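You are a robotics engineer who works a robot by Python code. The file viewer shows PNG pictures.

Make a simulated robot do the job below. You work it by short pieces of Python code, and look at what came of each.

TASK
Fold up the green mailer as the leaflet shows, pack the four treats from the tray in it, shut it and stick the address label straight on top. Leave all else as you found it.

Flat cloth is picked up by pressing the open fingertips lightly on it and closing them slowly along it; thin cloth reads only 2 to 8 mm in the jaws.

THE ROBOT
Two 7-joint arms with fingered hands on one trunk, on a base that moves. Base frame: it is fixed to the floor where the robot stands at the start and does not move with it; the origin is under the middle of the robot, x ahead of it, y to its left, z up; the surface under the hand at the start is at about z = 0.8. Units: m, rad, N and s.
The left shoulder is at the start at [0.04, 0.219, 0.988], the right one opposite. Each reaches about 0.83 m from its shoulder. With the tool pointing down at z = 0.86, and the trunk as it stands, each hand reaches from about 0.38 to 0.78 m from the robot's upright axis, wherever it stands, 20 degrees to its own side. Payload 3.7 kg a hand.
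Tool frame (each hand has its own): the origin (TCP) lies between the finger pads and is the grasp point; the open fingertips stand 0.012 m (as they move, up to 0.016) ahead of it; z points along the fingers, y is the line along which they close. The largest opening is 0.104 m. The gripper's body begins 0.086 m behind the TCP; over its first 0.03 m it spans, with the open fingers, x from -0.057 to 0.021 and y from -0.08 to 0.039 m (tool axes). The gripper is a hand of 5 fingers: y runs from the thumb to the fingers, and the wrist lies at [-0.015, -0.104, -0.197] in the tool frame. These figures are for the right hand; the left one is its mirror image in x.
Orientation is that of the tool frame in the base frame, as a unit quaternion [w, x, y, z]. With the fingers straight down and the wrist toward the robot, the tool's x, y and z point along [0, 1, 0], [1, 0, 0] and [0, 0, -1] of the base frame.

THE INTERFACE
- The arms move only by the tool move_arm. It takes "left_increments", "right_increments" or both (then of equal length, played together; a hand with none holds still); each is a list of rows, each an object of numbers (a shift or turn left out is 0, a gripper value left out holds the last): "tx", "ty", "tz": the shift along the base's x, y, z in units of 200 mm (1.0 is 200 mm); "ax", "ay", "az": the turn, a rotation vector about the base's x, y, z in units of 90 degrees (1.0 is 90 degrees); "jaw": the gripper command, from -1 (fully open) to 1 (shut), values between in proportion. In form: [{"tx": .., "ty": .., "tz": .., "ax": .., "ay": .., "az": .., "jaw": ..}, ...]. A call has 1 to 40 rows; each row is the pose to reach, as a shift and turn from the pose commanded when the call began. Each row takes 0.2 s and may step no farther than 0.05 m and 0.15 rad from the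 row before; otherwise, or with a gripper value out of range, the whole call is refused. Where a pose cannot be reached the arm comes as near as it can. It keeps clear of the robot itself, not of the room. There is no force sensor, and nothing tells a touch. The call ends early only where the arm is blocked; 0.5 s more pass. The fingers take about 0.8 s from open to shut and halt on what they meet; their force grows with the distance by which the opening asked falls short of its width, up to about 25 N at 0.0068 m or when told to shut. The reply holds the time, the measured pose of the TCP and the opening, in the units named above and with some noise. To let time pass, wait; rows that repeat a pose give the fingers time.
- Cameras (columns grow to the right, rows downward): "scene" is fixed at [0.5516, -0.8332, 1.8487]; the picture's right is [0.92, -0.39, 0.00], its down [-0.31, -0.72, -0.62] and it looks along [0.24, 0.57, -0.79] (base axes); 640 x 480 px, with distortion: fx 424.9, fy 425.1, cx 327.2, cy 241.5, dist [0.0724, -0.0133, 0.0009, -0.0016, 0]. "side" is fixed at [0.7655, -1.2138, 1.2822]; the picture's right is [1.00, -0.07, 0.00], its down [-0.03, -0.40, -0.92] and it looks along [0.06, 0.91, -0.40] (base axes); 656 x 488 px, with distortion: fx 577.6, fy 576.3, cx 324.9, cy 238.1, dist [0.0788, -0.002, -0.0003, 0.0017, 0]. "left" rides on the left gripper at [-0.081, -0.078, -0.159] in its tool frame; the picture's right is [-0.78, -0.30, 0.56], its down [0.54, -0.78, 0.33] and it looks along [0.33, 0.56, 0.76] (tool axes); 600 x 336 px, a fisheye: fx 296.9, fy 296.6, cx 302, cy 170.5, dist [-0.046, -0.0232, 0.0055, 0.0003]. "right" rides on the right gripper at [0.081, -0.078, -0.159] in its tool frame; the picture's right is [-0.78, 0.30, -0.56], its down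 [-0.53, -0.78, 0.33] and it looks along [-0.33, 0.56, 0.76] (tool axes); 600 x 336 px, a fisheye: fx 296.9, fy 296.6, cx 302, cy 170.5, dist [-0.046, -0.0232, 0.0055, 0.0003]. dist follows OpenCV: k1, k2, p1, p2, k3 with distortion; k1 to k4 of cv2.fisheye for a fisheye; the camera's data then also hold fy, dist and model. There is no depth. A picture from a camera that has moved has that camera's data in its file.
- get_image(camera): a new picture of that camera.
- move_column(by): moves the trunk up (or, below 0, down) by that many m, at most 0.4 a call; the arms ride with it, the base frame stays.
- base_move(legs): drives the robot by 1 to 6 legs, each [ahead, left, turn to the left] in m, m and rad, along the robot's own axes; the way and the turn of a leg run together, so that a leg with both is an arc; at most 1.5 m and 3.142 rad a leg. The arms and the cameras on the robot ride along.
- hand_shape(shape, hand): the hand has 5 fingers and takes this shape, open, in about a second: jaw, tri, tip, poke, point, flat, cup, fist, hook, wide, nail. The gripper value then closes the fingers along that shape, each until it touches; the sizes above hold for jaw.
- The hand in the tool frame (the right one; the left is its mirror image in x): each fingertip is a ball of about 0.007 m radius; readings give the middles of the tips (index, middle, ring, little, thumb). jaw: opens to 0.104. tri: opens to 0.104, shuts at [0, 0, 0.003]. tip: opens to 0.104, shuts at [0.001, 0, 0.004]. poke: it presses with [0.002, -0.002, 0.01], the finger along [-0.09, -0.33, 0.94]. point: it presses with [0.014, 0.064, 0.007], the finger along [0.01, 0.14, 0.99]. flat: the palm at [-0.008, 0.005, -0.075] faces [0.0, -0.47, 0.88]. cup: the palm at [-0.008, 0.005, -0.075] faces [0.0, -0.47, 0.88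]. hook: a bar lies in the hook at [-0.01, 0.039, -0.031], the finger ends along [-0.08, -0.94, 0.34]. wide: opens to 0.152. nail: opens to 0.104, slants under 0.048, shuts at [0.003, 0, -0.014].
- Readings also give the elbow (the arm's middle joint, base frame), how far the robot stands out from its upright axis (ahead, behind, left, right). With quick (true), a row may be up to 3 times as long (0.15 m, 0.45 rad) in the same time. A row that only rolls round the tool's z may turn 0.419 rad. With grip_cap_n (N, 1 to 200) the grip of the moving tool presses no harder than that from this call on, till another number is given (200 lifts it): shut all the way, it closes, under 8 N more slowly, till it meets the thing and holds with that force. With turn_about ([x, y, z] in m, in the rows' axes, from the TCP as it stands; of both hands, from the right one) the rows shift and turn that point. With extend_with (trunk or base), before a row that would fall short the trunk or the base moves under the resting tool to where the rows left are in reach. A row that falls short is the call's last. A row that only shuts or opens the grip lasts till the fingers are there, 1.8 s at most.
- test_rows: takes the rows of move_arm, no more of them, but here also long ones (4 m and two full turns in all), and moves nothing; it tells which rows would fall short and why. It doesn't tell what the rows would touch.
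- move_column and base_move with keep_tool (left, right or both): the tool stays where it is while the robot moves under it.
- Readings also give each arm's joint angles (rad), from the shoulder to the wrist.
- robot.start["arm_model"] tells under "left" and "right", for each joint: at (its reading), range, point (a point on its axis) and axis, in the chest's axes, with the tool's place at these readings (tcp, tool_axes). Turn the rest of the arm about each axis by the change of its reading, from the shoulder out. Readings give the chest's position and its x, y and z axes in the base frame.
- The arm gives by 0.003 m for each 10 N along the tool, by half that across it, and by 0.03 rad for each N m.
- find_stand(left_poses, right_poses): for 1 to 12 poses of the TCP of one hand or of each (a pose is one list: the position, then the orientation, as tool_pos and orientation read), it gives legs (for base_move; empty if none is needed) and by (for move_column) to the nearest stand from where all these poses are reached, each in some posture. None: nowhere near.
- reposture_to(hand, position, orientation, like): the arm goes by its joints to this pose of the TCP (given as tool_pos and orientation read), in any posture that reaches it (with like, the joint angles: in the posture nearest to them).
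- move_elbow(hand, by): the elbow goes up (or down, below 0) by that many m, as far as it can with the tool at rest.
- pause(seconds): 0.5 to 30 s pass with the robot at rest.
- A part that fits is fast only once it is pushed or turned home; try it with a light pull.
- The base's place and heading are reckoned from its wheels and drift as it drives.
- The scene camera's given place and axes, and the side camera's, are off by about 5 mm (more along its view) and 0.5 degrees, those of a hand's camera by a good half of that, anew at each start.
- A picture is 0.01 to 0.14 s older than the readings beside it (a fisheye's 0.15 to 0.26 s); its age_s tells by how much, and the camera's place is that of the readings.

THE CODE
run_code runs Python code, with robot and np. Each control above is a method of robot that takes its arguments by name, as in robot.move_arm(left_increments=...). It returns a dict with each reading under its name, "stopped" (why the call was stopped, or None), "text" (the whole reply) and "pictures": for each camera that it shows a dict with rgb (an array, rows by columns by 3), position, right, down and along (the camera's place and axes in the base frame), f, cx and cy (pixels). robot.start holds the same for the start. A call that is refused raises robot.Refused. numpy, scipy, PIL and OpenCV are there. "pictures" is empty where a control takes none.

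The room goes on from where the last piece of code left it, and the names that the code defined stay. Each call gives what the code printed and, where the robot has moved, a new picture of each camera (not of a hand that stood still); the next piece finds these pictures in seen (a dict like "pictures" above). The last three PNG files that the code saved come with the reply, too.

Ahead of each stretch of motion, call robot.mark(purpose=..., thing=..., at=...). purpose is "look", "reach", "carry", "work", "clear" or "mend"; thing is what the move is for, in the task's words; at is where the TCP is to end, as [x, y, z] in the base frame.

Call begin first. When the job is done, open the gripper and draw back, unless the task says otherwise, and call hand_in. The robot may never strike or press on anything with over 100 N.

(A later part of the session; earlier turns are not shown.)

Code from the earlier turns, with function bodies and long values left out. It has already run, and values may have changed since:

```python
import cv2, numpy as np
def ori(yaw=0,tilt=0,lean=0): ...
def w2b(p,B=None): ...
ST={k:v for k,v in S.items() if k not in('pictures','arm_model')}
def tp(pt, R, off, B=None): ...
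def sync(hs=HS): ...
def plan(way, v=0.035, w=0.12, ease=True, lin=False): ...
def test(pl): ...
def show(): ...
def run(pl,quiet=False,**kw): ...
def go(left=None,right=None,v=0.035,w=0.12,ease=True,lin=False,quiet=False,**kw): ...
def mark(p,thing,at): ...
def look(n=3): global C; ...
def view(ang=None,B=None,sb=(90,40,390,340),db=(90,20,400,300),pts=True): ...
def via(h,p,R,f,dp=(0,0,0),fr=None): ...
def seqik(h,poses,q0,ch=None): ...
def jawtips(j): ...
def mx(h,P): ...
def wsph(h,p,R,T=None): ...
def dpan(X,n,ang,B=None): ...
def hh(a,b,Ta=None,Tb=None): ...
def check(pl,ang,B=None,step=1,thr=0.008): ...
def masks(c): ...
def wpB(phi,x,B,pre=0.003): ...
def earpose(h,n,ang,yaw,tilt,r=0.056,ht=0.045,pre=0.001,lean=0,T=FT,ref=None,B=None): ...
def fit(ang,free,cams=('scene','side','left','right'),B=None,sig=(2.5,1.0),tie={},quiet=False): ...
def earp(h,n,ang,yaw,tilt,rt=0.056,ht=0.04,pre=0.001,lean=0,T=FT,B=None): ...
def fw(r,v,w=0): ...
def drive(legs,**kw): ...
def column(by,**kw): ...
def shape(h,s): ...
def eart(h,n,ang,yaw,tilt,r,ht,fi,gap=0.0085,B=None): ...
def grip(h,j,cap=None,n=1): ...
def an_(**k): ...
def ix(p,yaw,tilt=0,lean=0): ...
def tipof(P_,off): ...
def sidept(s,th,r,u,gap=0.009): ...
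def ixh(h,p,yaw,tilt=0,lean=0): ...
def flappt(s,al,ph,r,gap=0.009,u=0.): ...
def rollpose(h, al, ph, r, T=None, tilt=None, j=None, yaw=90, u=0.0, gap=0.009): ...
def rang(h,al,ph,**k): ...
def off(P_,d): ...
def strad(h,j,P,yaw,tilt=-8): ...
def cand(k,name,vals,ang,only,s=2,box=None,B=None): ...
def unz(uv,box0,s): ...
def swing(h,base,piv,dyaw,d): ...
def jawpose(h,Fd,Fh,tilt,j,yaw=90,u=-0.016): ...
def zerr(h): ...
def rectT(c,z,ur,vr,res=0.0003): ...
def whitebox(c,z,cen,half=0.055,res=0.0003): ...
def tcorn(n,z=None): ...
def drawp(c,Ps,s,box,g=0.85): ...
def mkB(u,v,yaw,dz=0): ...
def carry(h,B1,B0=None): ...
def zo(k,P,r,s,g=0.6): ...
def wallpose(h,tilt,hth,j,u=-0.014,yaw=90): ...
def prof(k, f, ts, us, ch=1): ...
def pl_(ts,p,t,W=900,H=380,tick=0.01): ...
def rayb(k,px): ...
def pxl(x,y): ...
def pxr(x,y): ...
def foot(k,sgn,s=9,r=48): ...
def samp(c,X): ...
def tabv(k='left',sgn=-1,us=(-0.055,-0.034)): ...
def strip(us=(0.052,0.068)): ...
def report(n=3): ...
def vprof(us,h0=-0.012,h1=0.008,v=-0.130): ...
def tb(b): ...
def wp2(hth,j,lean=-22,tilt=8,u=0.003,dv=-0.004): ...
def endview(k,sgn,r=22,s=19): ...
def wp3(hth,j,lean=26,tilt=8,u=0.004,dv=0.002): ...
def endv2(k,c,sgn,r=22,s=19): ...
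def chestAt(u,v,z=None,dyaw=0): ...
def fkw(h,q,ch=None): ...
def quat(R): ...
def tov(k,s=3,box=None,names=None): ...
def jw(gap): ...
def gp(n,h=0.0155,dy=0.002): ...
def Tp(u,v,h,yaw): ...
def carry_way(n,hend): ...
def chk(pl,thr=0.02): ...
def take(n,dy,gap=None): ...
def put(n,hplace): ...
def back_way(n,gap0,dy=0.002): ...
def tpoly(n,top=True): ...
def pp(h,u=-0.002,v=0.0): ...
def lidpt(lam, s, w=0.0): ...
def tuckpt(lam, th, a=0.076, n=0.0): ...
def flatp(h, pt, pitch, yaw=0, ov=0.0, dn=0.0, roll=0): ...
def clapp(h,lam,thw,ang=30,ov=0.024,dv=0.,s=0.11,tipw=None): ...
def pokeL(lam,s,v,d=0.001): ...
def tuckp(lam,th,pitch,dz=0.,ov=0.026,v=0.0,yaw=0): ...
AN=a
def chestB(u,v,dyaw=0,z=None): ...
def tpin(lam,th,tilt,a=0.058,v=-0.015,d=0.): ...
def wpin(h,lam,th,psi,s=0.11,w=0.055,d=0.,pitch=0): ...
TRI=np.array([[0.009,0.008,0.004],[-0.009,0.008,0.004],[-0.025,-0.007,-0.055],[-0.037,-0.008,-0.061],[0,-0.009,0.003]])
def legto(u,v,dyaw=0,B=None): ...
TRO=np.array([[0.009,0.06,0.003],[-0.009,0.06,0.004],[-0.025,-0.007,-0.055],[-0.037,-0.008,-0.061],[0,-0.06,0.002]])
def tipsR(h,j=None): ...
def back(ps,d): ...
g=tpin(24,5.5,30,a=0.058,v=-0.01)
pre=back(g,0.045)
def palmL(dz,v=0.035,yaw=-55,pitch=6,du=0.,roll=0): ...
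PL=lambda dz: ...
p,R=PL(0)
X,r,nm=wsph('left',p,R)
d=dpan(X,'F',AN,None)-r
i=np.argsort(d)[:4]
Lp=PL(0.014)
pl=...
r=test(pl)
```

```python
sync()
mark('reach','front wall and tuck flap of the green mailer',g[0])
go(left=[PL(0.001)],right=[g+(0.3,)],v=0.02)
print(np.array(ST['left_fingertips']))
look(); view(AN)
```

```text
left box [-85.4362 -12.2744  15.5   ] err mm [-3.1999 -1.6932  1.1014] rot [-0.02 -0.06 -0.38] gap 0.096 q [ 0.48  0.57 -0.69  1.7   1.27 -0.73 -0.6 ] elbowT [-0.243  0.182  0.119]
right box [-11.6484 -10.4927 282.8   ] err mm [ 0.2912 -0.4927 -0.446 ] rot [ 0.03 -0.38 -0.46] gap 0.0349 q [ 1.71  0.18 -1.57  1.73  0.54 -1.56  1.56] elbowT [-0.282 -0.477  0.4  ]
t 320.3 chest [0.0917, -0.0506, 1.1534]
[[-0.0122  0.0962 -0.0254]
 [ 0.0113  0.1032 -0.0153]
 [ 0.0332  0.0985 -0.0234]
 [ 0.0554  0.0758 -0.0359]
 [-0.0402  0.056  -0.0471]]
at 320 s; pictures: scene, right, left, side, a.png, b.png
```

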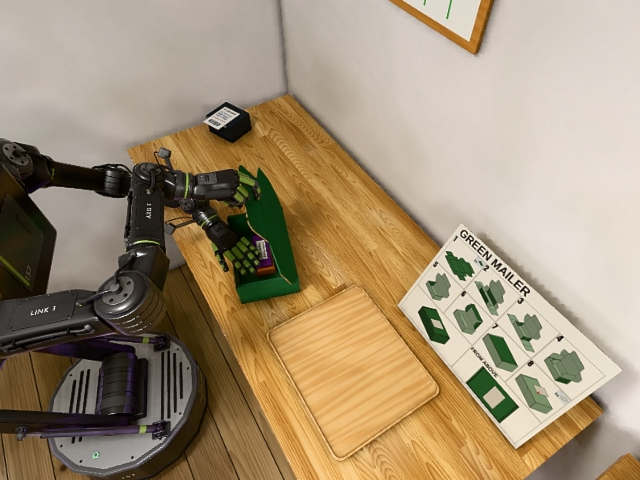

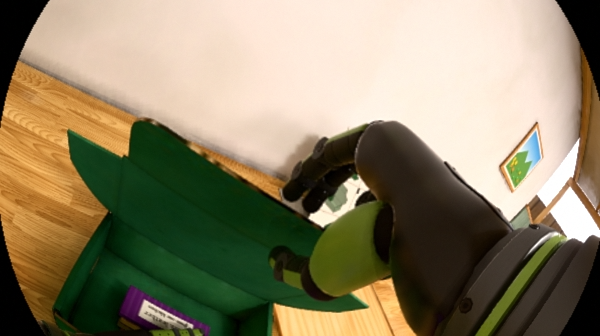

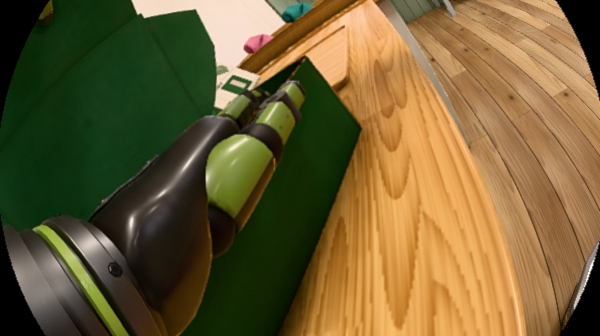

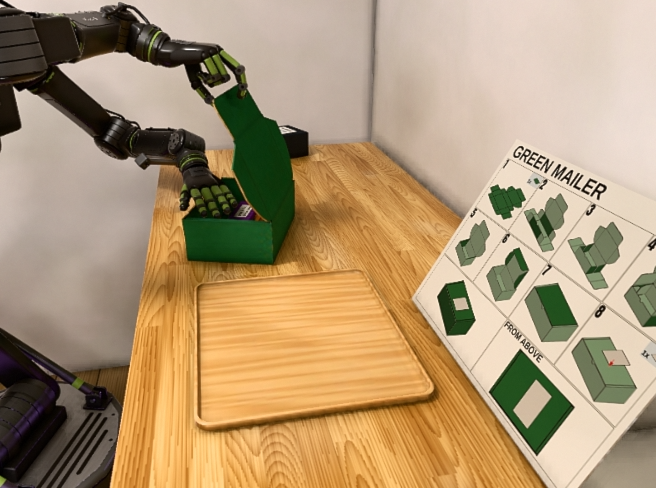

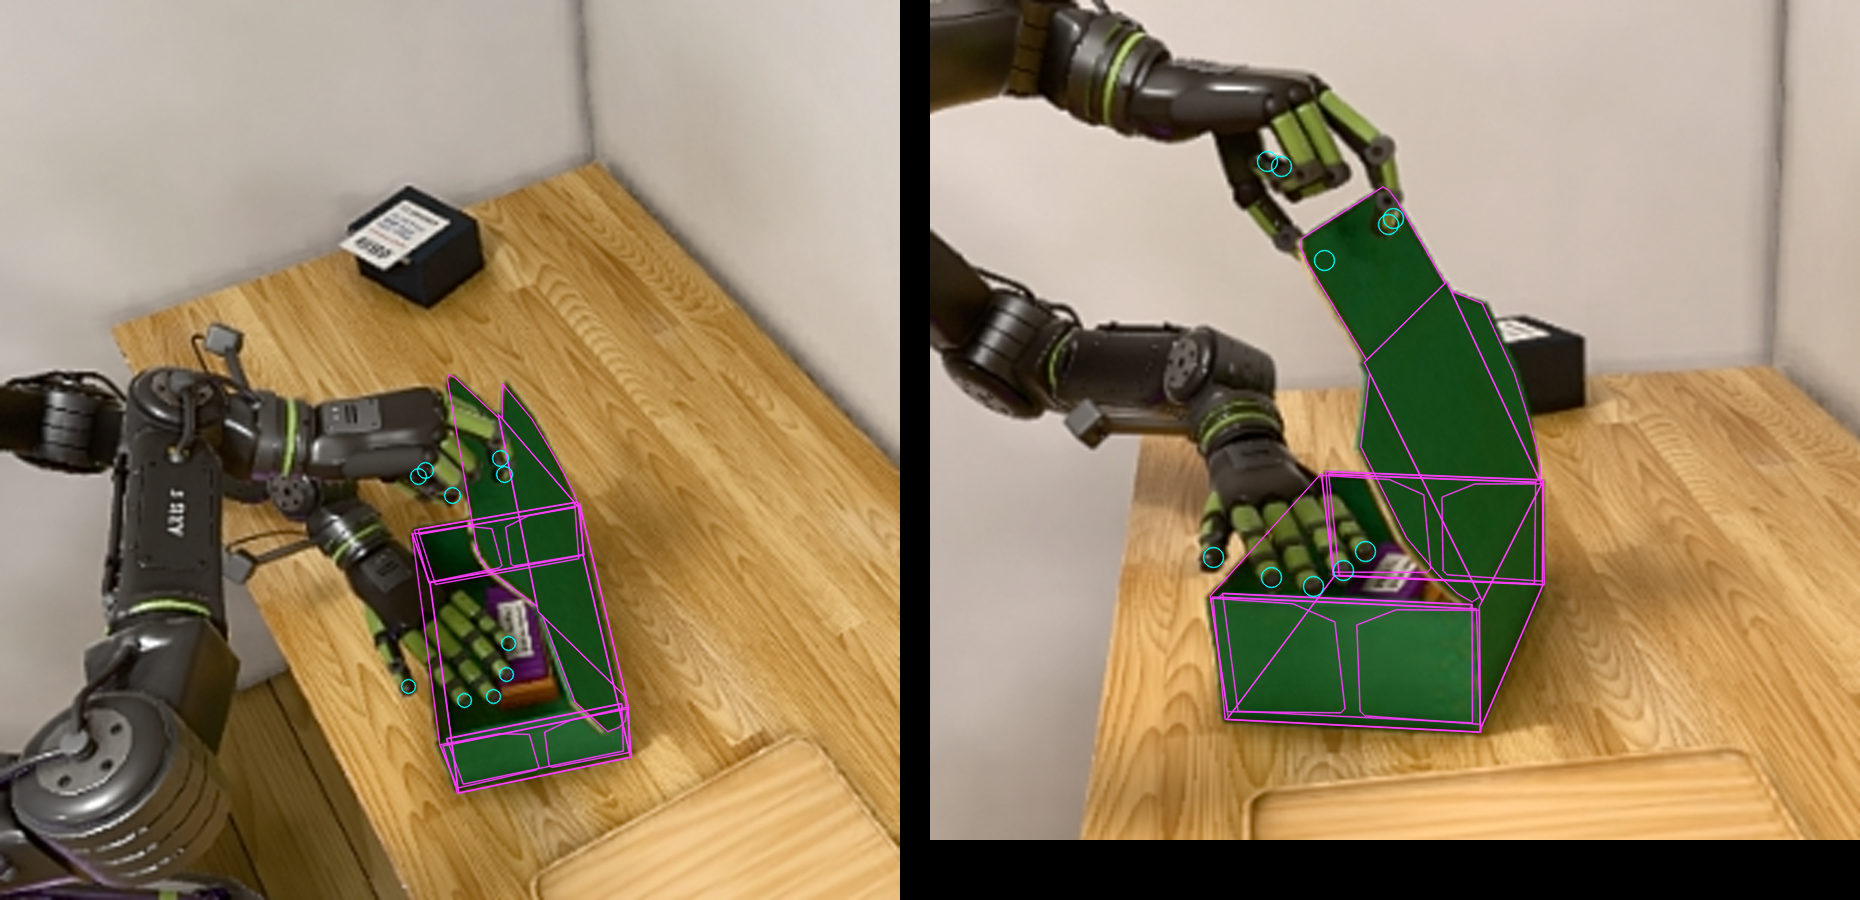

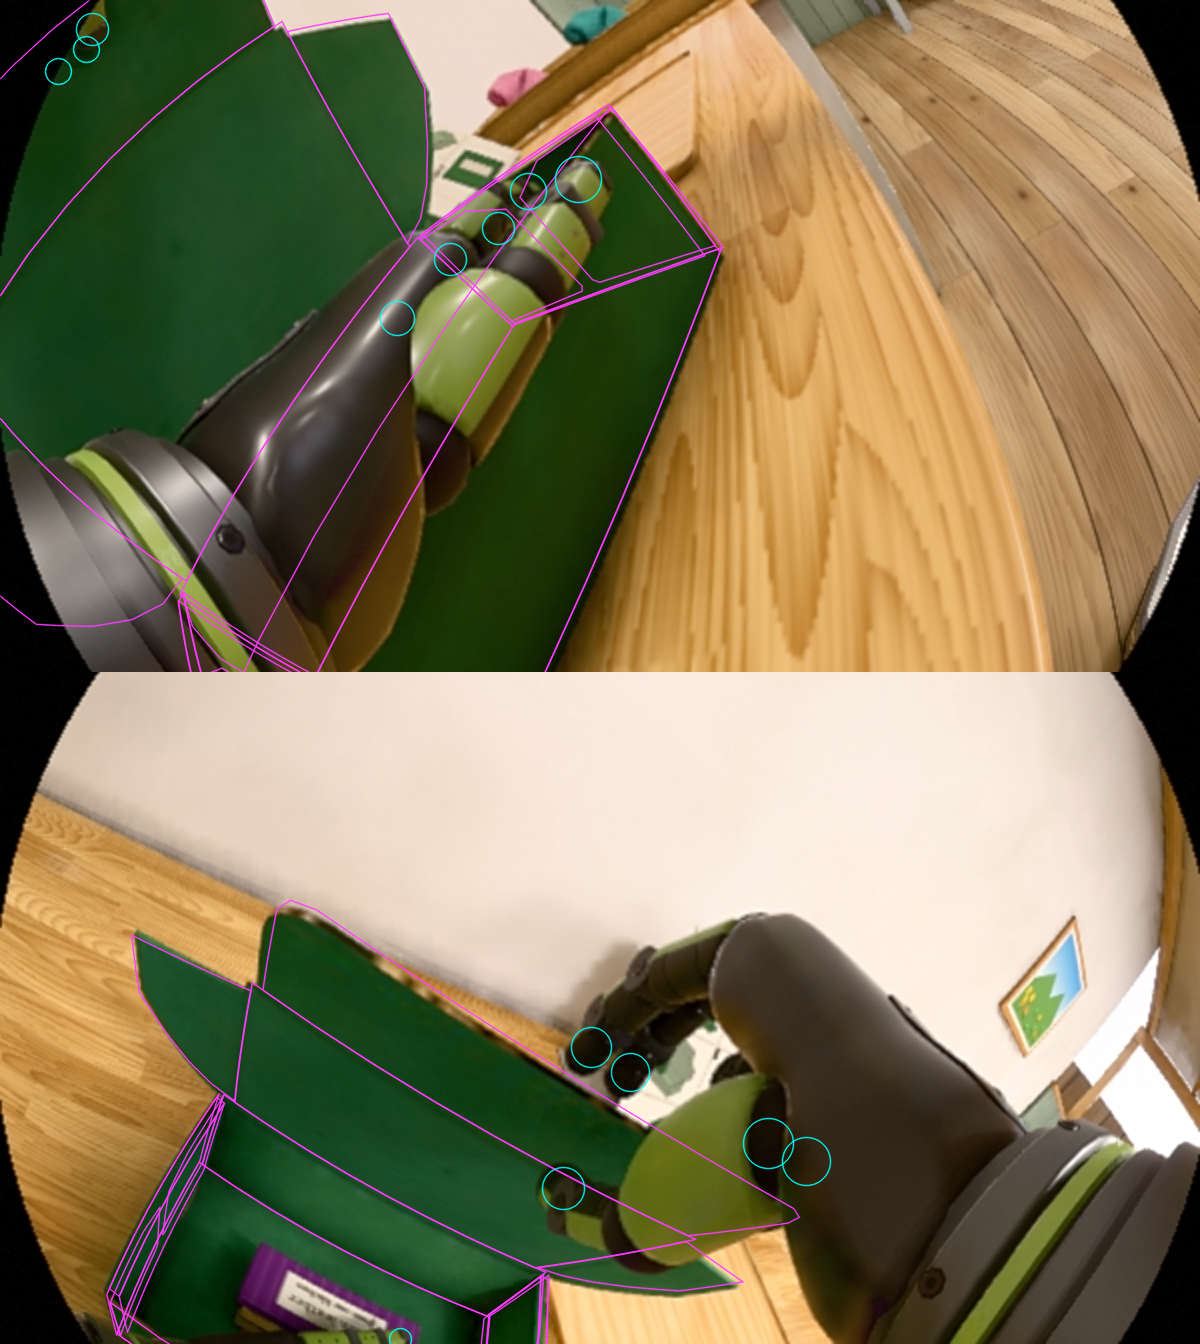

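```python
mark('work','hold the green mailer down by its front wall',PL(-0.005)[0])
go(left=[PL(-0.005)],v=0.01)
print(np.array(ST['left_fingertips']))
```

```text
left box [-83.0506 -10.235   10.9   ] err mm [-0.8143  0.3461  2.5014] rot [-0.1  -0.18 -0.25] gap 0.096 q [ 0.48  0.57 -0.69  1.7   1.28 -0.72 -0.62] elbowT [-0.244  0.181  0.116]
right box [-11.8283 -10.6255 283.    ] err mm [ 0.1113 -0.6255 -0.246 ] rot [ 0.06 -0.12 -0.36] gap 0.0349 q [ 1.71  0.18 -1.57  1.73  0.54 -1.56  1.56] elbowT [-0.282 -0.477  0.4  ]
t 320.8 chest [0.0916, -0.0506, 1.1534]
[[-0.0122  0.0962 -0.0254]
 [ 0.0113  0.1032 -0.0153]
 [ 0.0332  0.0985 -0.0234]
 [ 0.0554  0.0758 -0.0359]
 [-0.0402  0.056  -0.0471]]
at 321 s; pictures: scene, left, side
```

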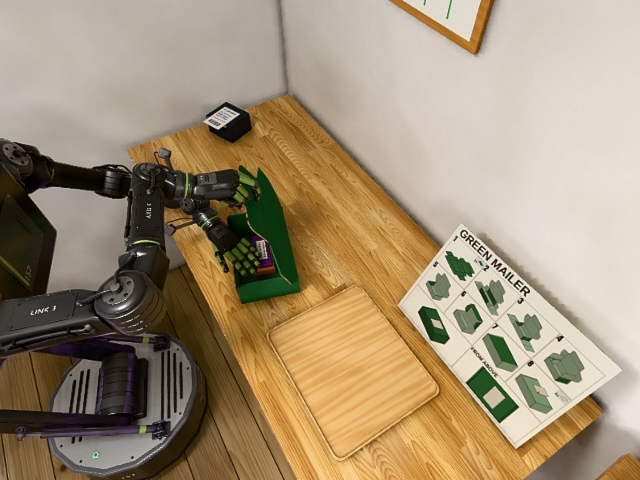

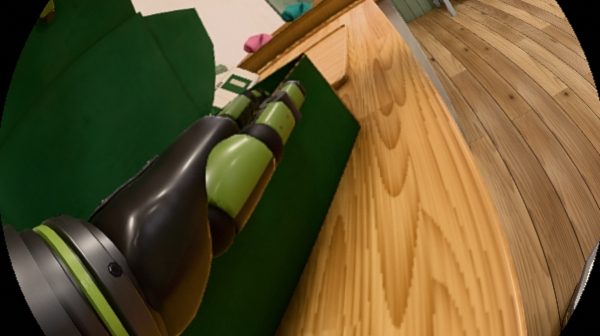

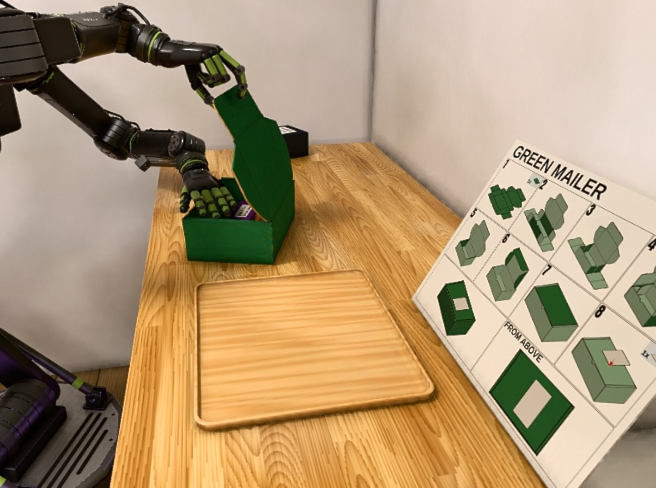

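```python
go(left=[PL(-0.009)],right=[g+(0.75,)],v=0.01)
grip('right',1.0); show(); print(np.array(ST['right_fingertips']),np.array(ST['left_fingertips']))
look(); a,b=fit(AN,['u','v','yaw','lid','tuck']); view(a,b)
```

```text
left box [-82.2106 -12.7279   9.8   ] err mm [ 0.0257 -2.1467  5.4014] rot [-0.08 -0.3   0.26] gap 0.0 q [ 0.48  0.56 -0.69  1.69  1.27 -0.71 -0.61] elbowT [-0.245  0.179  0.115]
right box [-13.2207  -9.0408 283.    ] err mm [-1.2811  0.9592 -0.246 ] rot [ 0.08 -0.28 -0.36] gap 0.0177 q [ 1.71  0.18 -1.57  1.73  0.54 -1.56  1.56] elbowT [-0.282 -0.477  0.4  ]
t 321.5 chest [0.0916, -0.0508, 1.1542]
right gap 0.0
left box [-82.1464 -12.5137   9.7   ] err mm [ 0.0899 -1.9325  5.3014] rot [-0.12 -0.2   0.24] gap 0.0961 q [ 0.48  0.56 -0.69  1.7   1.27 -0.71 -0.61] elbowT [-0.242  0.182  0.116]
right box [-13.1692  -9.3364 281.8   ] err mm [-1.2297  0.6636 -1.446 ] rot [ 0.08 -0.28 -0.36] gap 0.0 q [ 1.71  0.18 -1.57  1.73  0.54 -1.55  1.56] elbowT [-0.278 -0.476  0.399]
t 323.0 chest [0.0921, -0.0506, 1.1542]
[[ 0.0071  0.0056  0.0039]
 [-0.0085  0.0047  0.0034]
 [-0.025  -0.0075 -0.0597]
 [-0.0364 -0.0083 -0.0654]
 [-0.0014 -0.0067  0.0021]] [[-0.0103  0.0953 -0.0232]
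 [ 0.0113  0.1032 -0.0153]
 [ 0.0332  0.0985 -0.0234]
 [ 0.0554  0.0758 -0.0359]
 [-0.0402  0.056  -0.0471]]
cost 226 {'lid': '26.2(0)', 'tuck': '7.7(0)'} T mm [  37.7 -244.6    0. ] yaw -18.05 pitch 0.0 roll 0.0
at 323 s; pictures: scene, right, side, a.png, b.png
```

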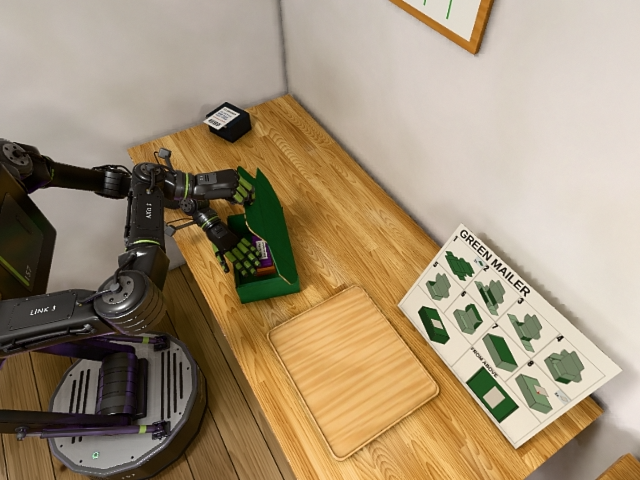

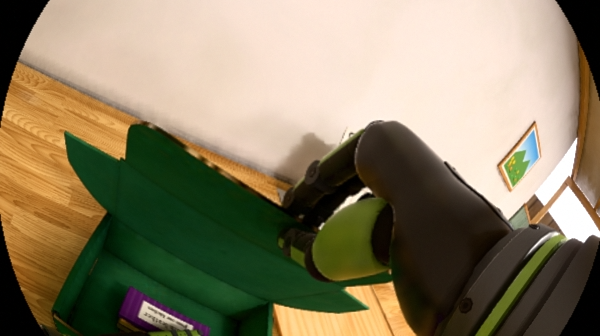

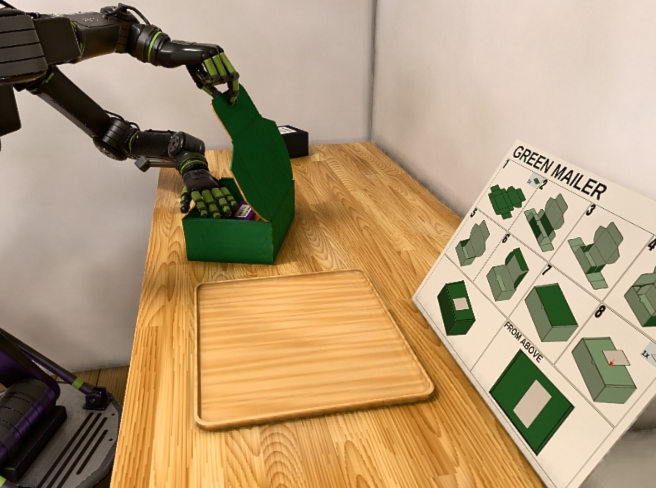

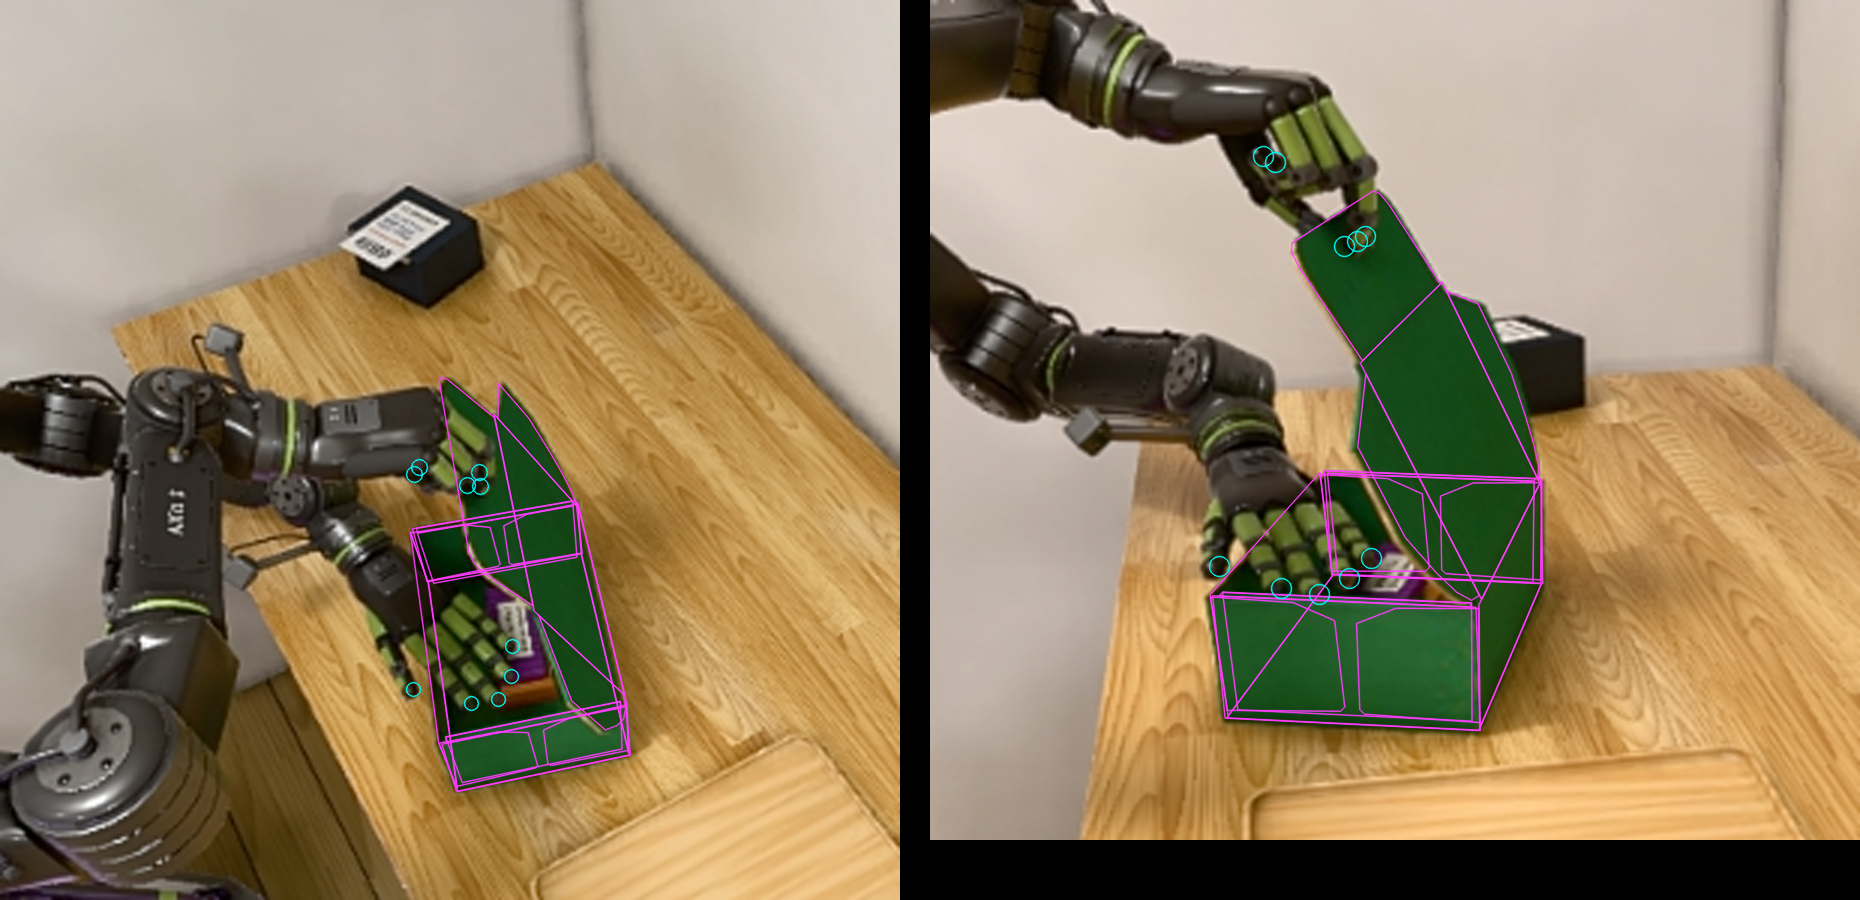

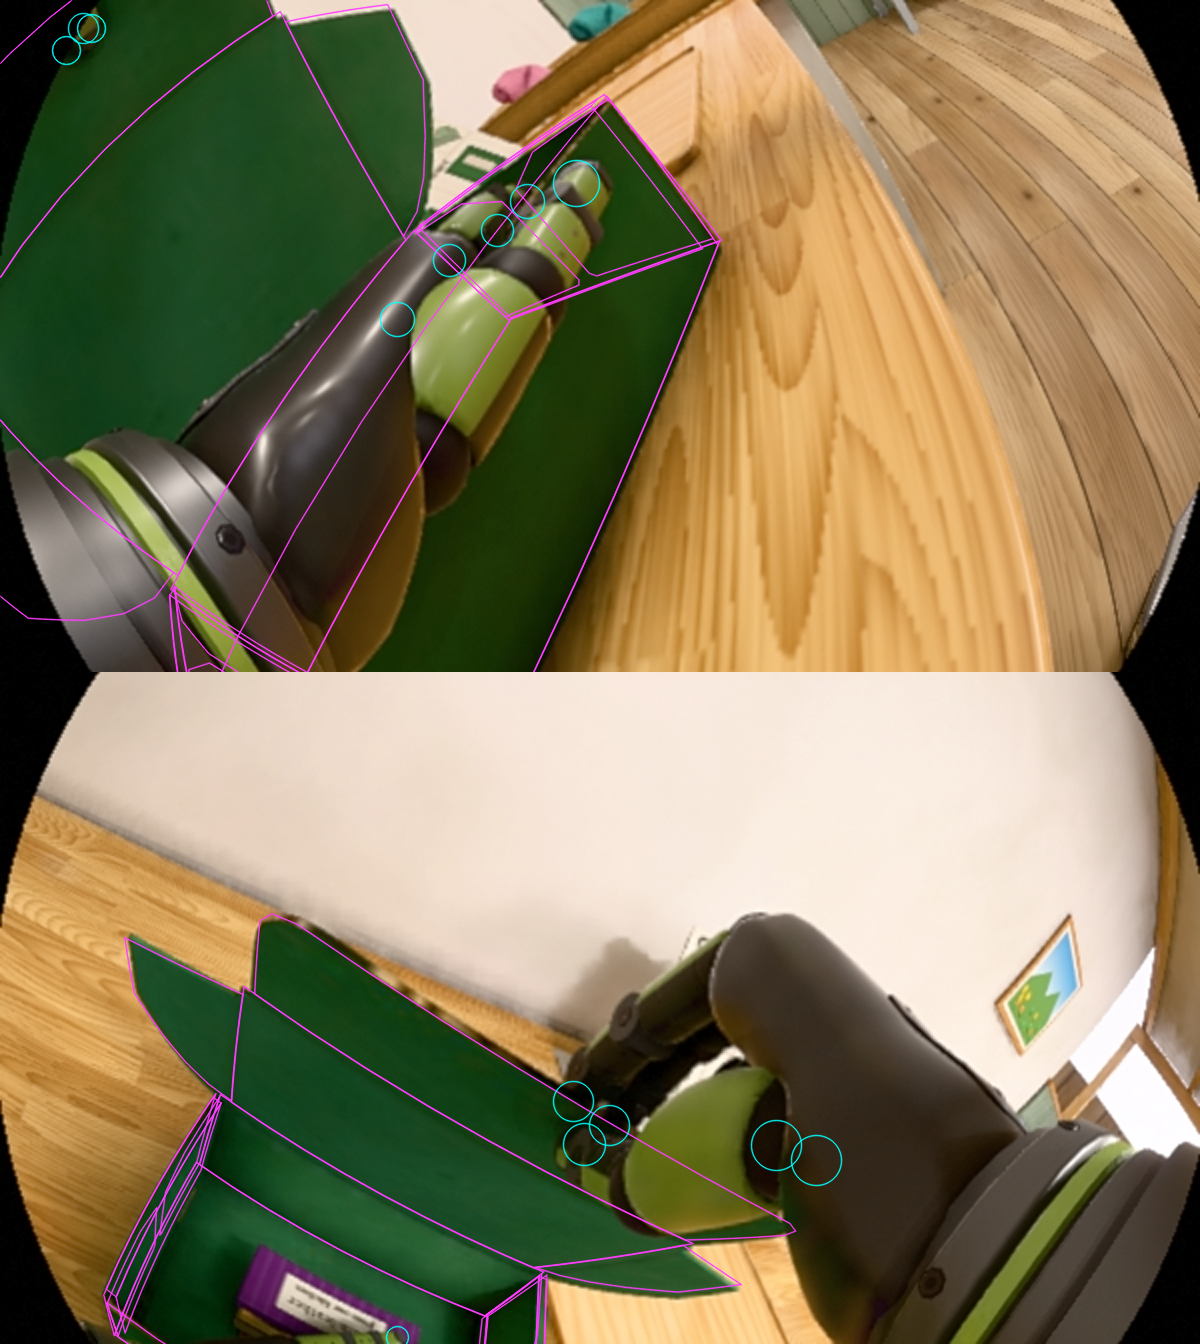

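```python
TP=lambda lam,th,tilt,a=0.057:tpin(lam,th,tilt,a=a,v=-0.01)
pl=plan({'right':[TP(23.5,14,48),TP(21,32,66)],'left':[PL(-0.010),PL(-0.0105)]},v=0.02,w=0.1)
r=test(pl)
if 'every row' in r['text']:
    mark('work','fold the tuck flap',pl['right'][-1][0])
    run(pl); print(np.array(ST['right_fingertips']))
    look(); a,b=fit(an_(**{**AN,'lid':23,'tuck':30}),['u','v','yaw','lid','tuck']); view(a,b)
```

```text
TEST 8 rows: every row is in reach
left fingertips at the last pose, as now bent (base frame): [[0.606, -0.164, 0.867], [0.63, -0.166, 0.863], [0.648, -0.151, 0.869], [0.66, -0.119, 0.871], [0.563, -0.131, 0.871]]
right fingertips at the last pose, as now bent (base frame): [[0.657, -0.091, 1.074], [0.654, -0.107, 1.074], [0.589, -0.112, 1.088], [0.582, -0.122, 1.09], [0.649, -0.098, 1.064]]
left box [-81.568  -12.9205  11.6   ] err mm [ 0.6683 -2.3394  8.7014] rot [-0.5  -0.21  0.22] gap 0.0001 q [ 0.49  0.56 -0.69  1.7   1.28 -0.72 -0.6 ] elbowT [-0.243  0.179  0.111]
right box [-26.0197 -10.1524 272.1   ] err mm [-3.6168 -0.1524  3.2035] rot [ 0.63 -0.09  0.13] gap 0.0 q [ 1.64  0.12 -1.94  1.85 -0.2  -1.79  1.92] elbowT [-0.273 -0.457  0.362]
t 325.2 chest [0.0906, -0.0516, 1.1483]
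[[ 0.0077  0.0064  0.0047]
 [-0.0078  0.0063  0.0043]
 [-0.0252 -0.0038 -0.0658]
 [-0.0373 -0.0049 -0.0709]
 [-0.0005 -0.0054  0.0018]]
cost 149 {'lid': '25.1(0)', 'tuck': '26.0(0)'} T mm [  37.5 -244.5    0. ] yaw -18.37 pitch 0.0 roll 0.0
at 325 s; pictures: scene, right, left, side, a.png, b.png
```

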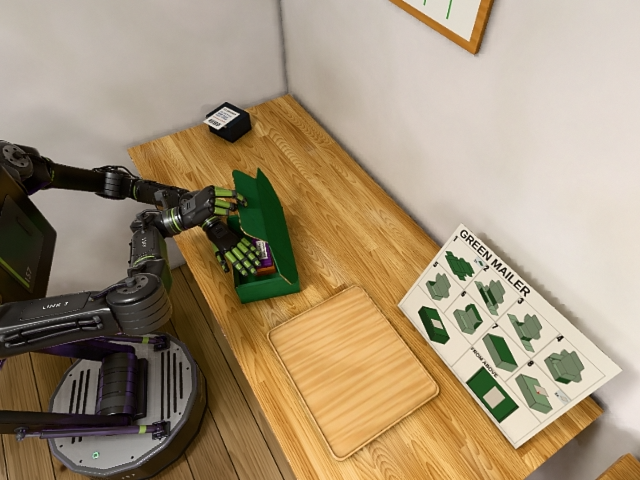

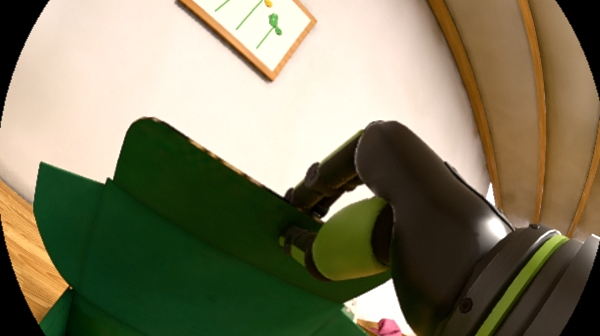

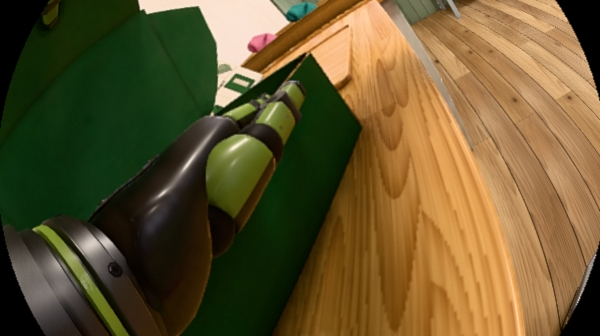

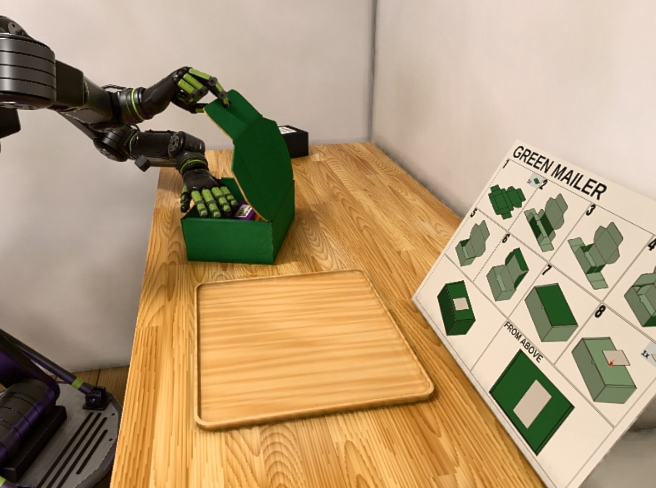

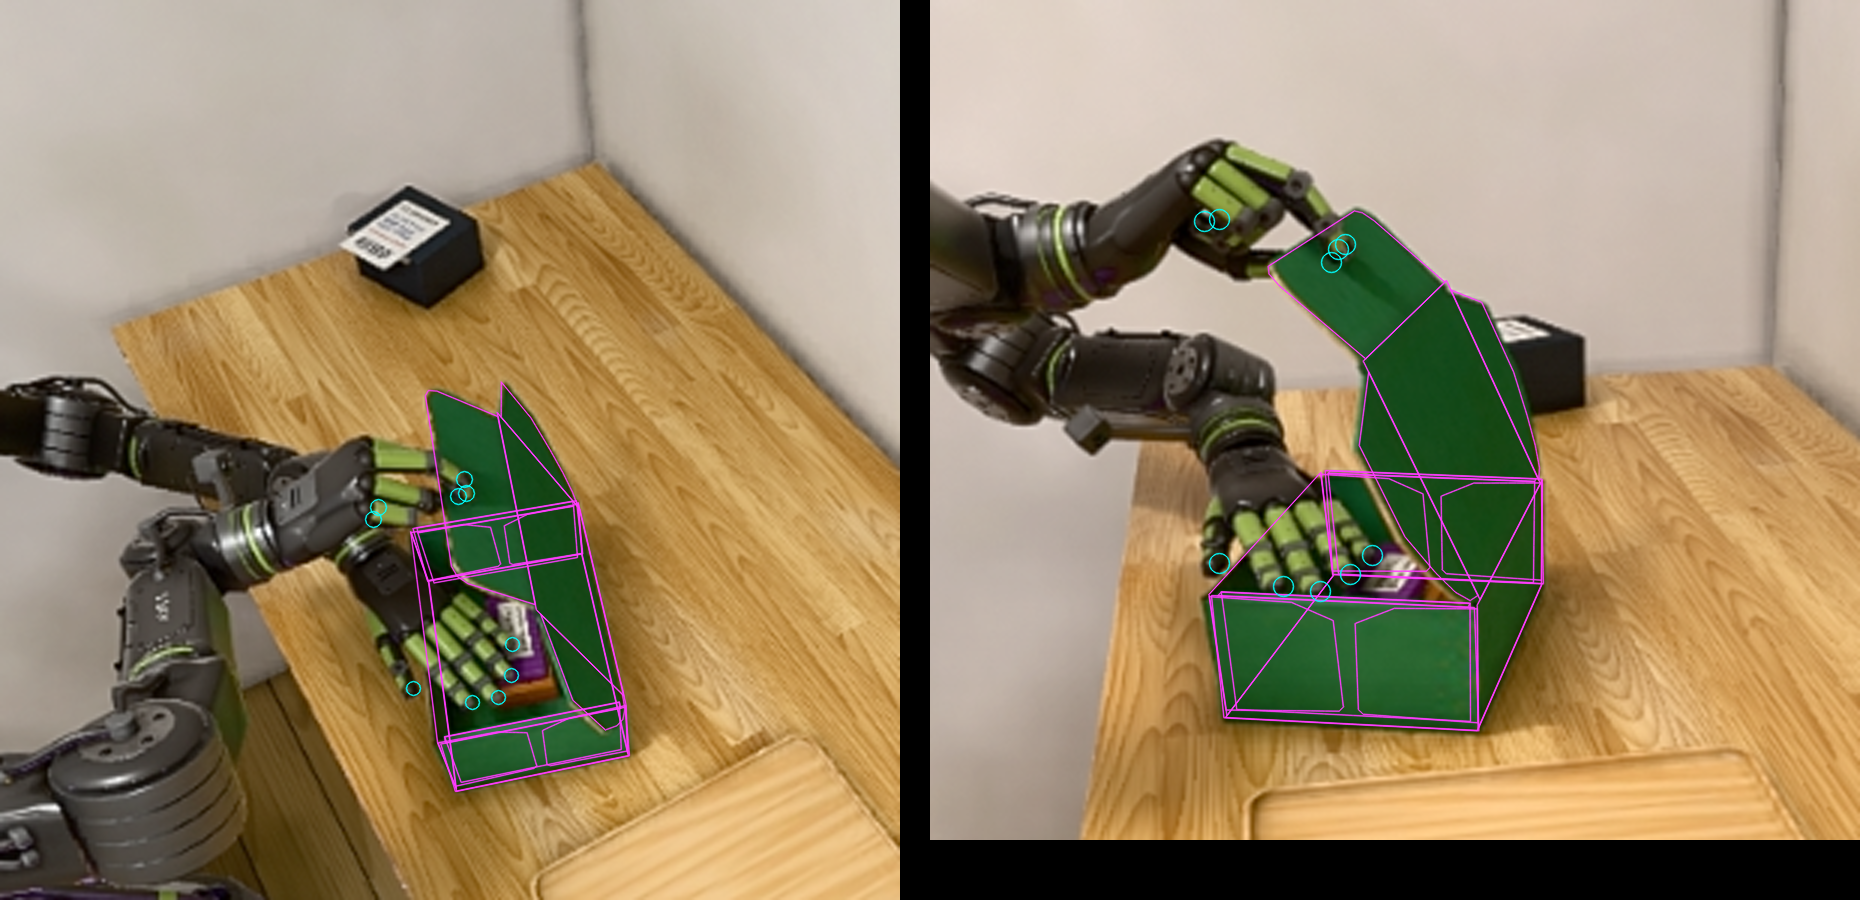

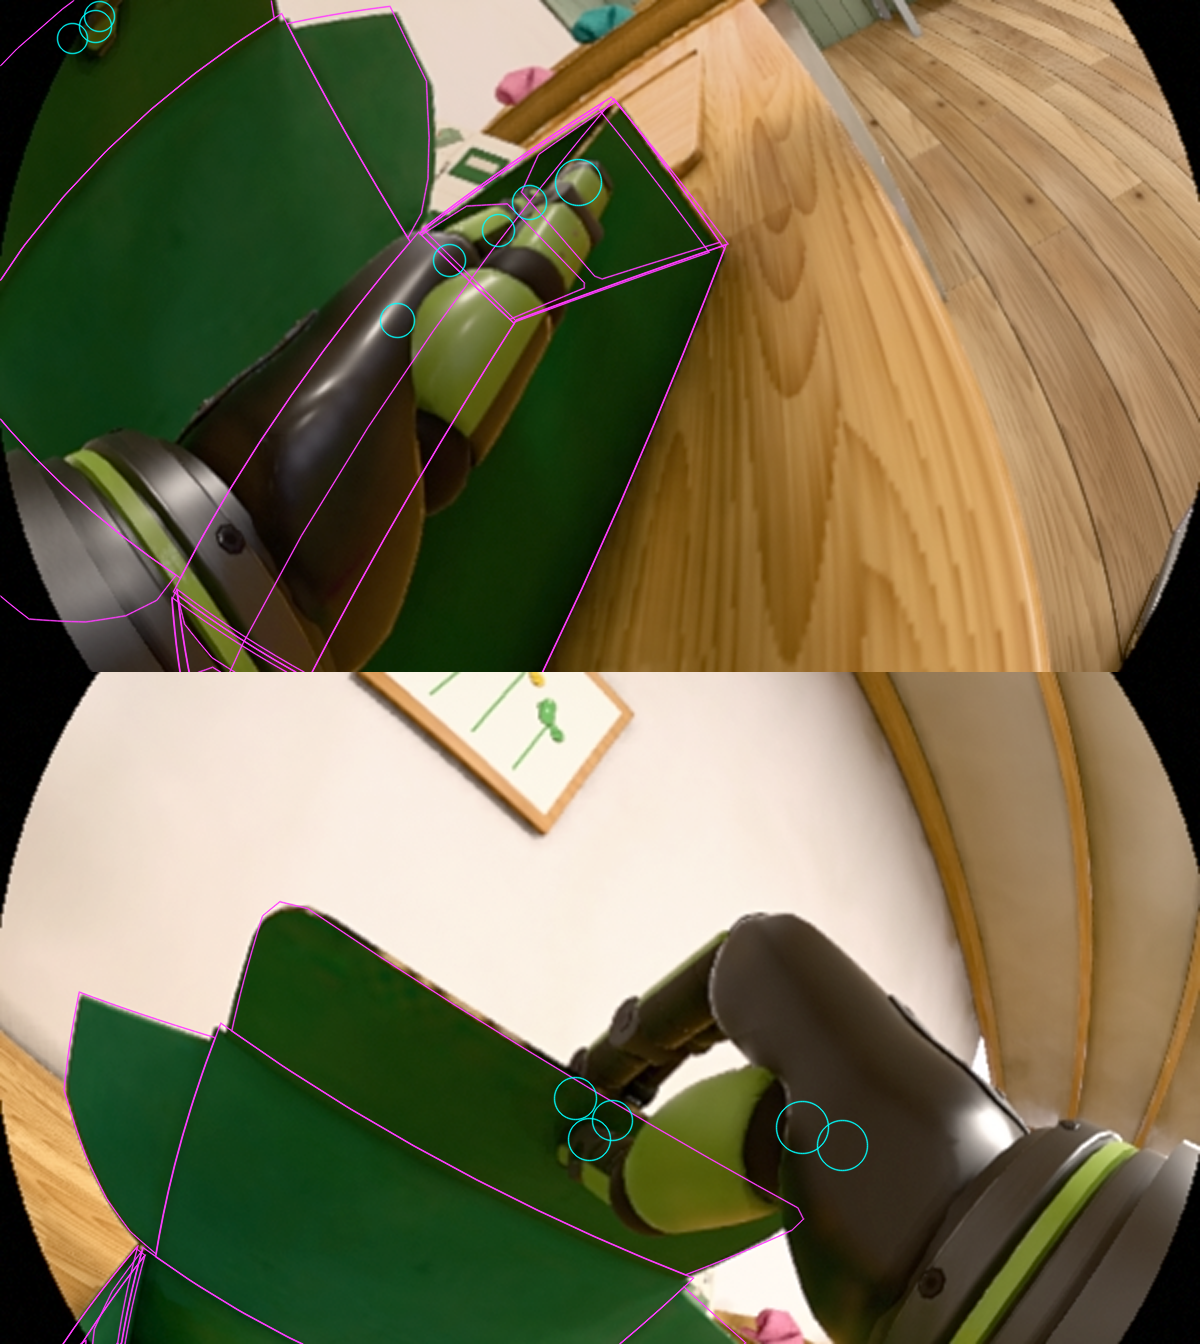

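```python
pl=plan({'right':[TP(14,46,70),TP(3,65,72),TP(-10,85,73),TP(-21,99,74)]},v=0.018,w=0.1)
r=test(pl)
if 'every row' in r['text']:
    mark('work','fold the tuck flap',pl['right'][-1][0])
    run(pl); print(np.array(ST['right_fingertips']))
    look(); a,b=fit(an_(**{**AN,'lid':-19,'tuck':97}),['u','v','yaw','lid','tuck']); view(a,b)
```

```text
TEST 7 rows: every row is in reach
right fingertips at the last pose, as now bent (base frame): [[0.761, -0.108, 1.052], [0.757, -0.124, 1.053], [0.685, -0.129, 1.062], [0.678, -0.14, 1.062], [0.754, -0.115, 1.042]]
left box [-82.5448 -11.974    9.2   ] err mm [-0.3086 -1.3929  6.3014] rot [-0.15 -0.12  0.1 ] gap 0.0001 q [ 0.48  0.56 -0.7   1.69  1.28 -0.72 -0.62] elbowT [-0.242  0.18   0.117]
right box [ 79.7107 -10.5241 250.3   ] err mm [-2.1888 -0.5241  4.2493] rot [ 0.34 -0.8  -0.18] gap 0.0 q [ 1.5   0.05 -1.98  1.35 -0.44 -1.51  2.06] elbowT [-0.266 -0.439  0.319]
t 327.1 chest [0.0904, -0.0498, 1.1542]
[[ 0.0076  0.0053  0.0058]
 [-0.008   0.0039  0.0028]
 [-0.0252 -0.0038 -0.0658]
 [-0.0373 -0.0049 -0.0709]
 [-0.0008 -0.0077  0.0015]]
cost 186 {'lid': '-18.5(0)', 'tuck': '98.0(0)'} T mm [  39.2 -245.3    0. ] yaw -18.96 pitch 0.0 roll 0.0
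at 327 s; pictures: scene, right, side, a.png, b.png
```

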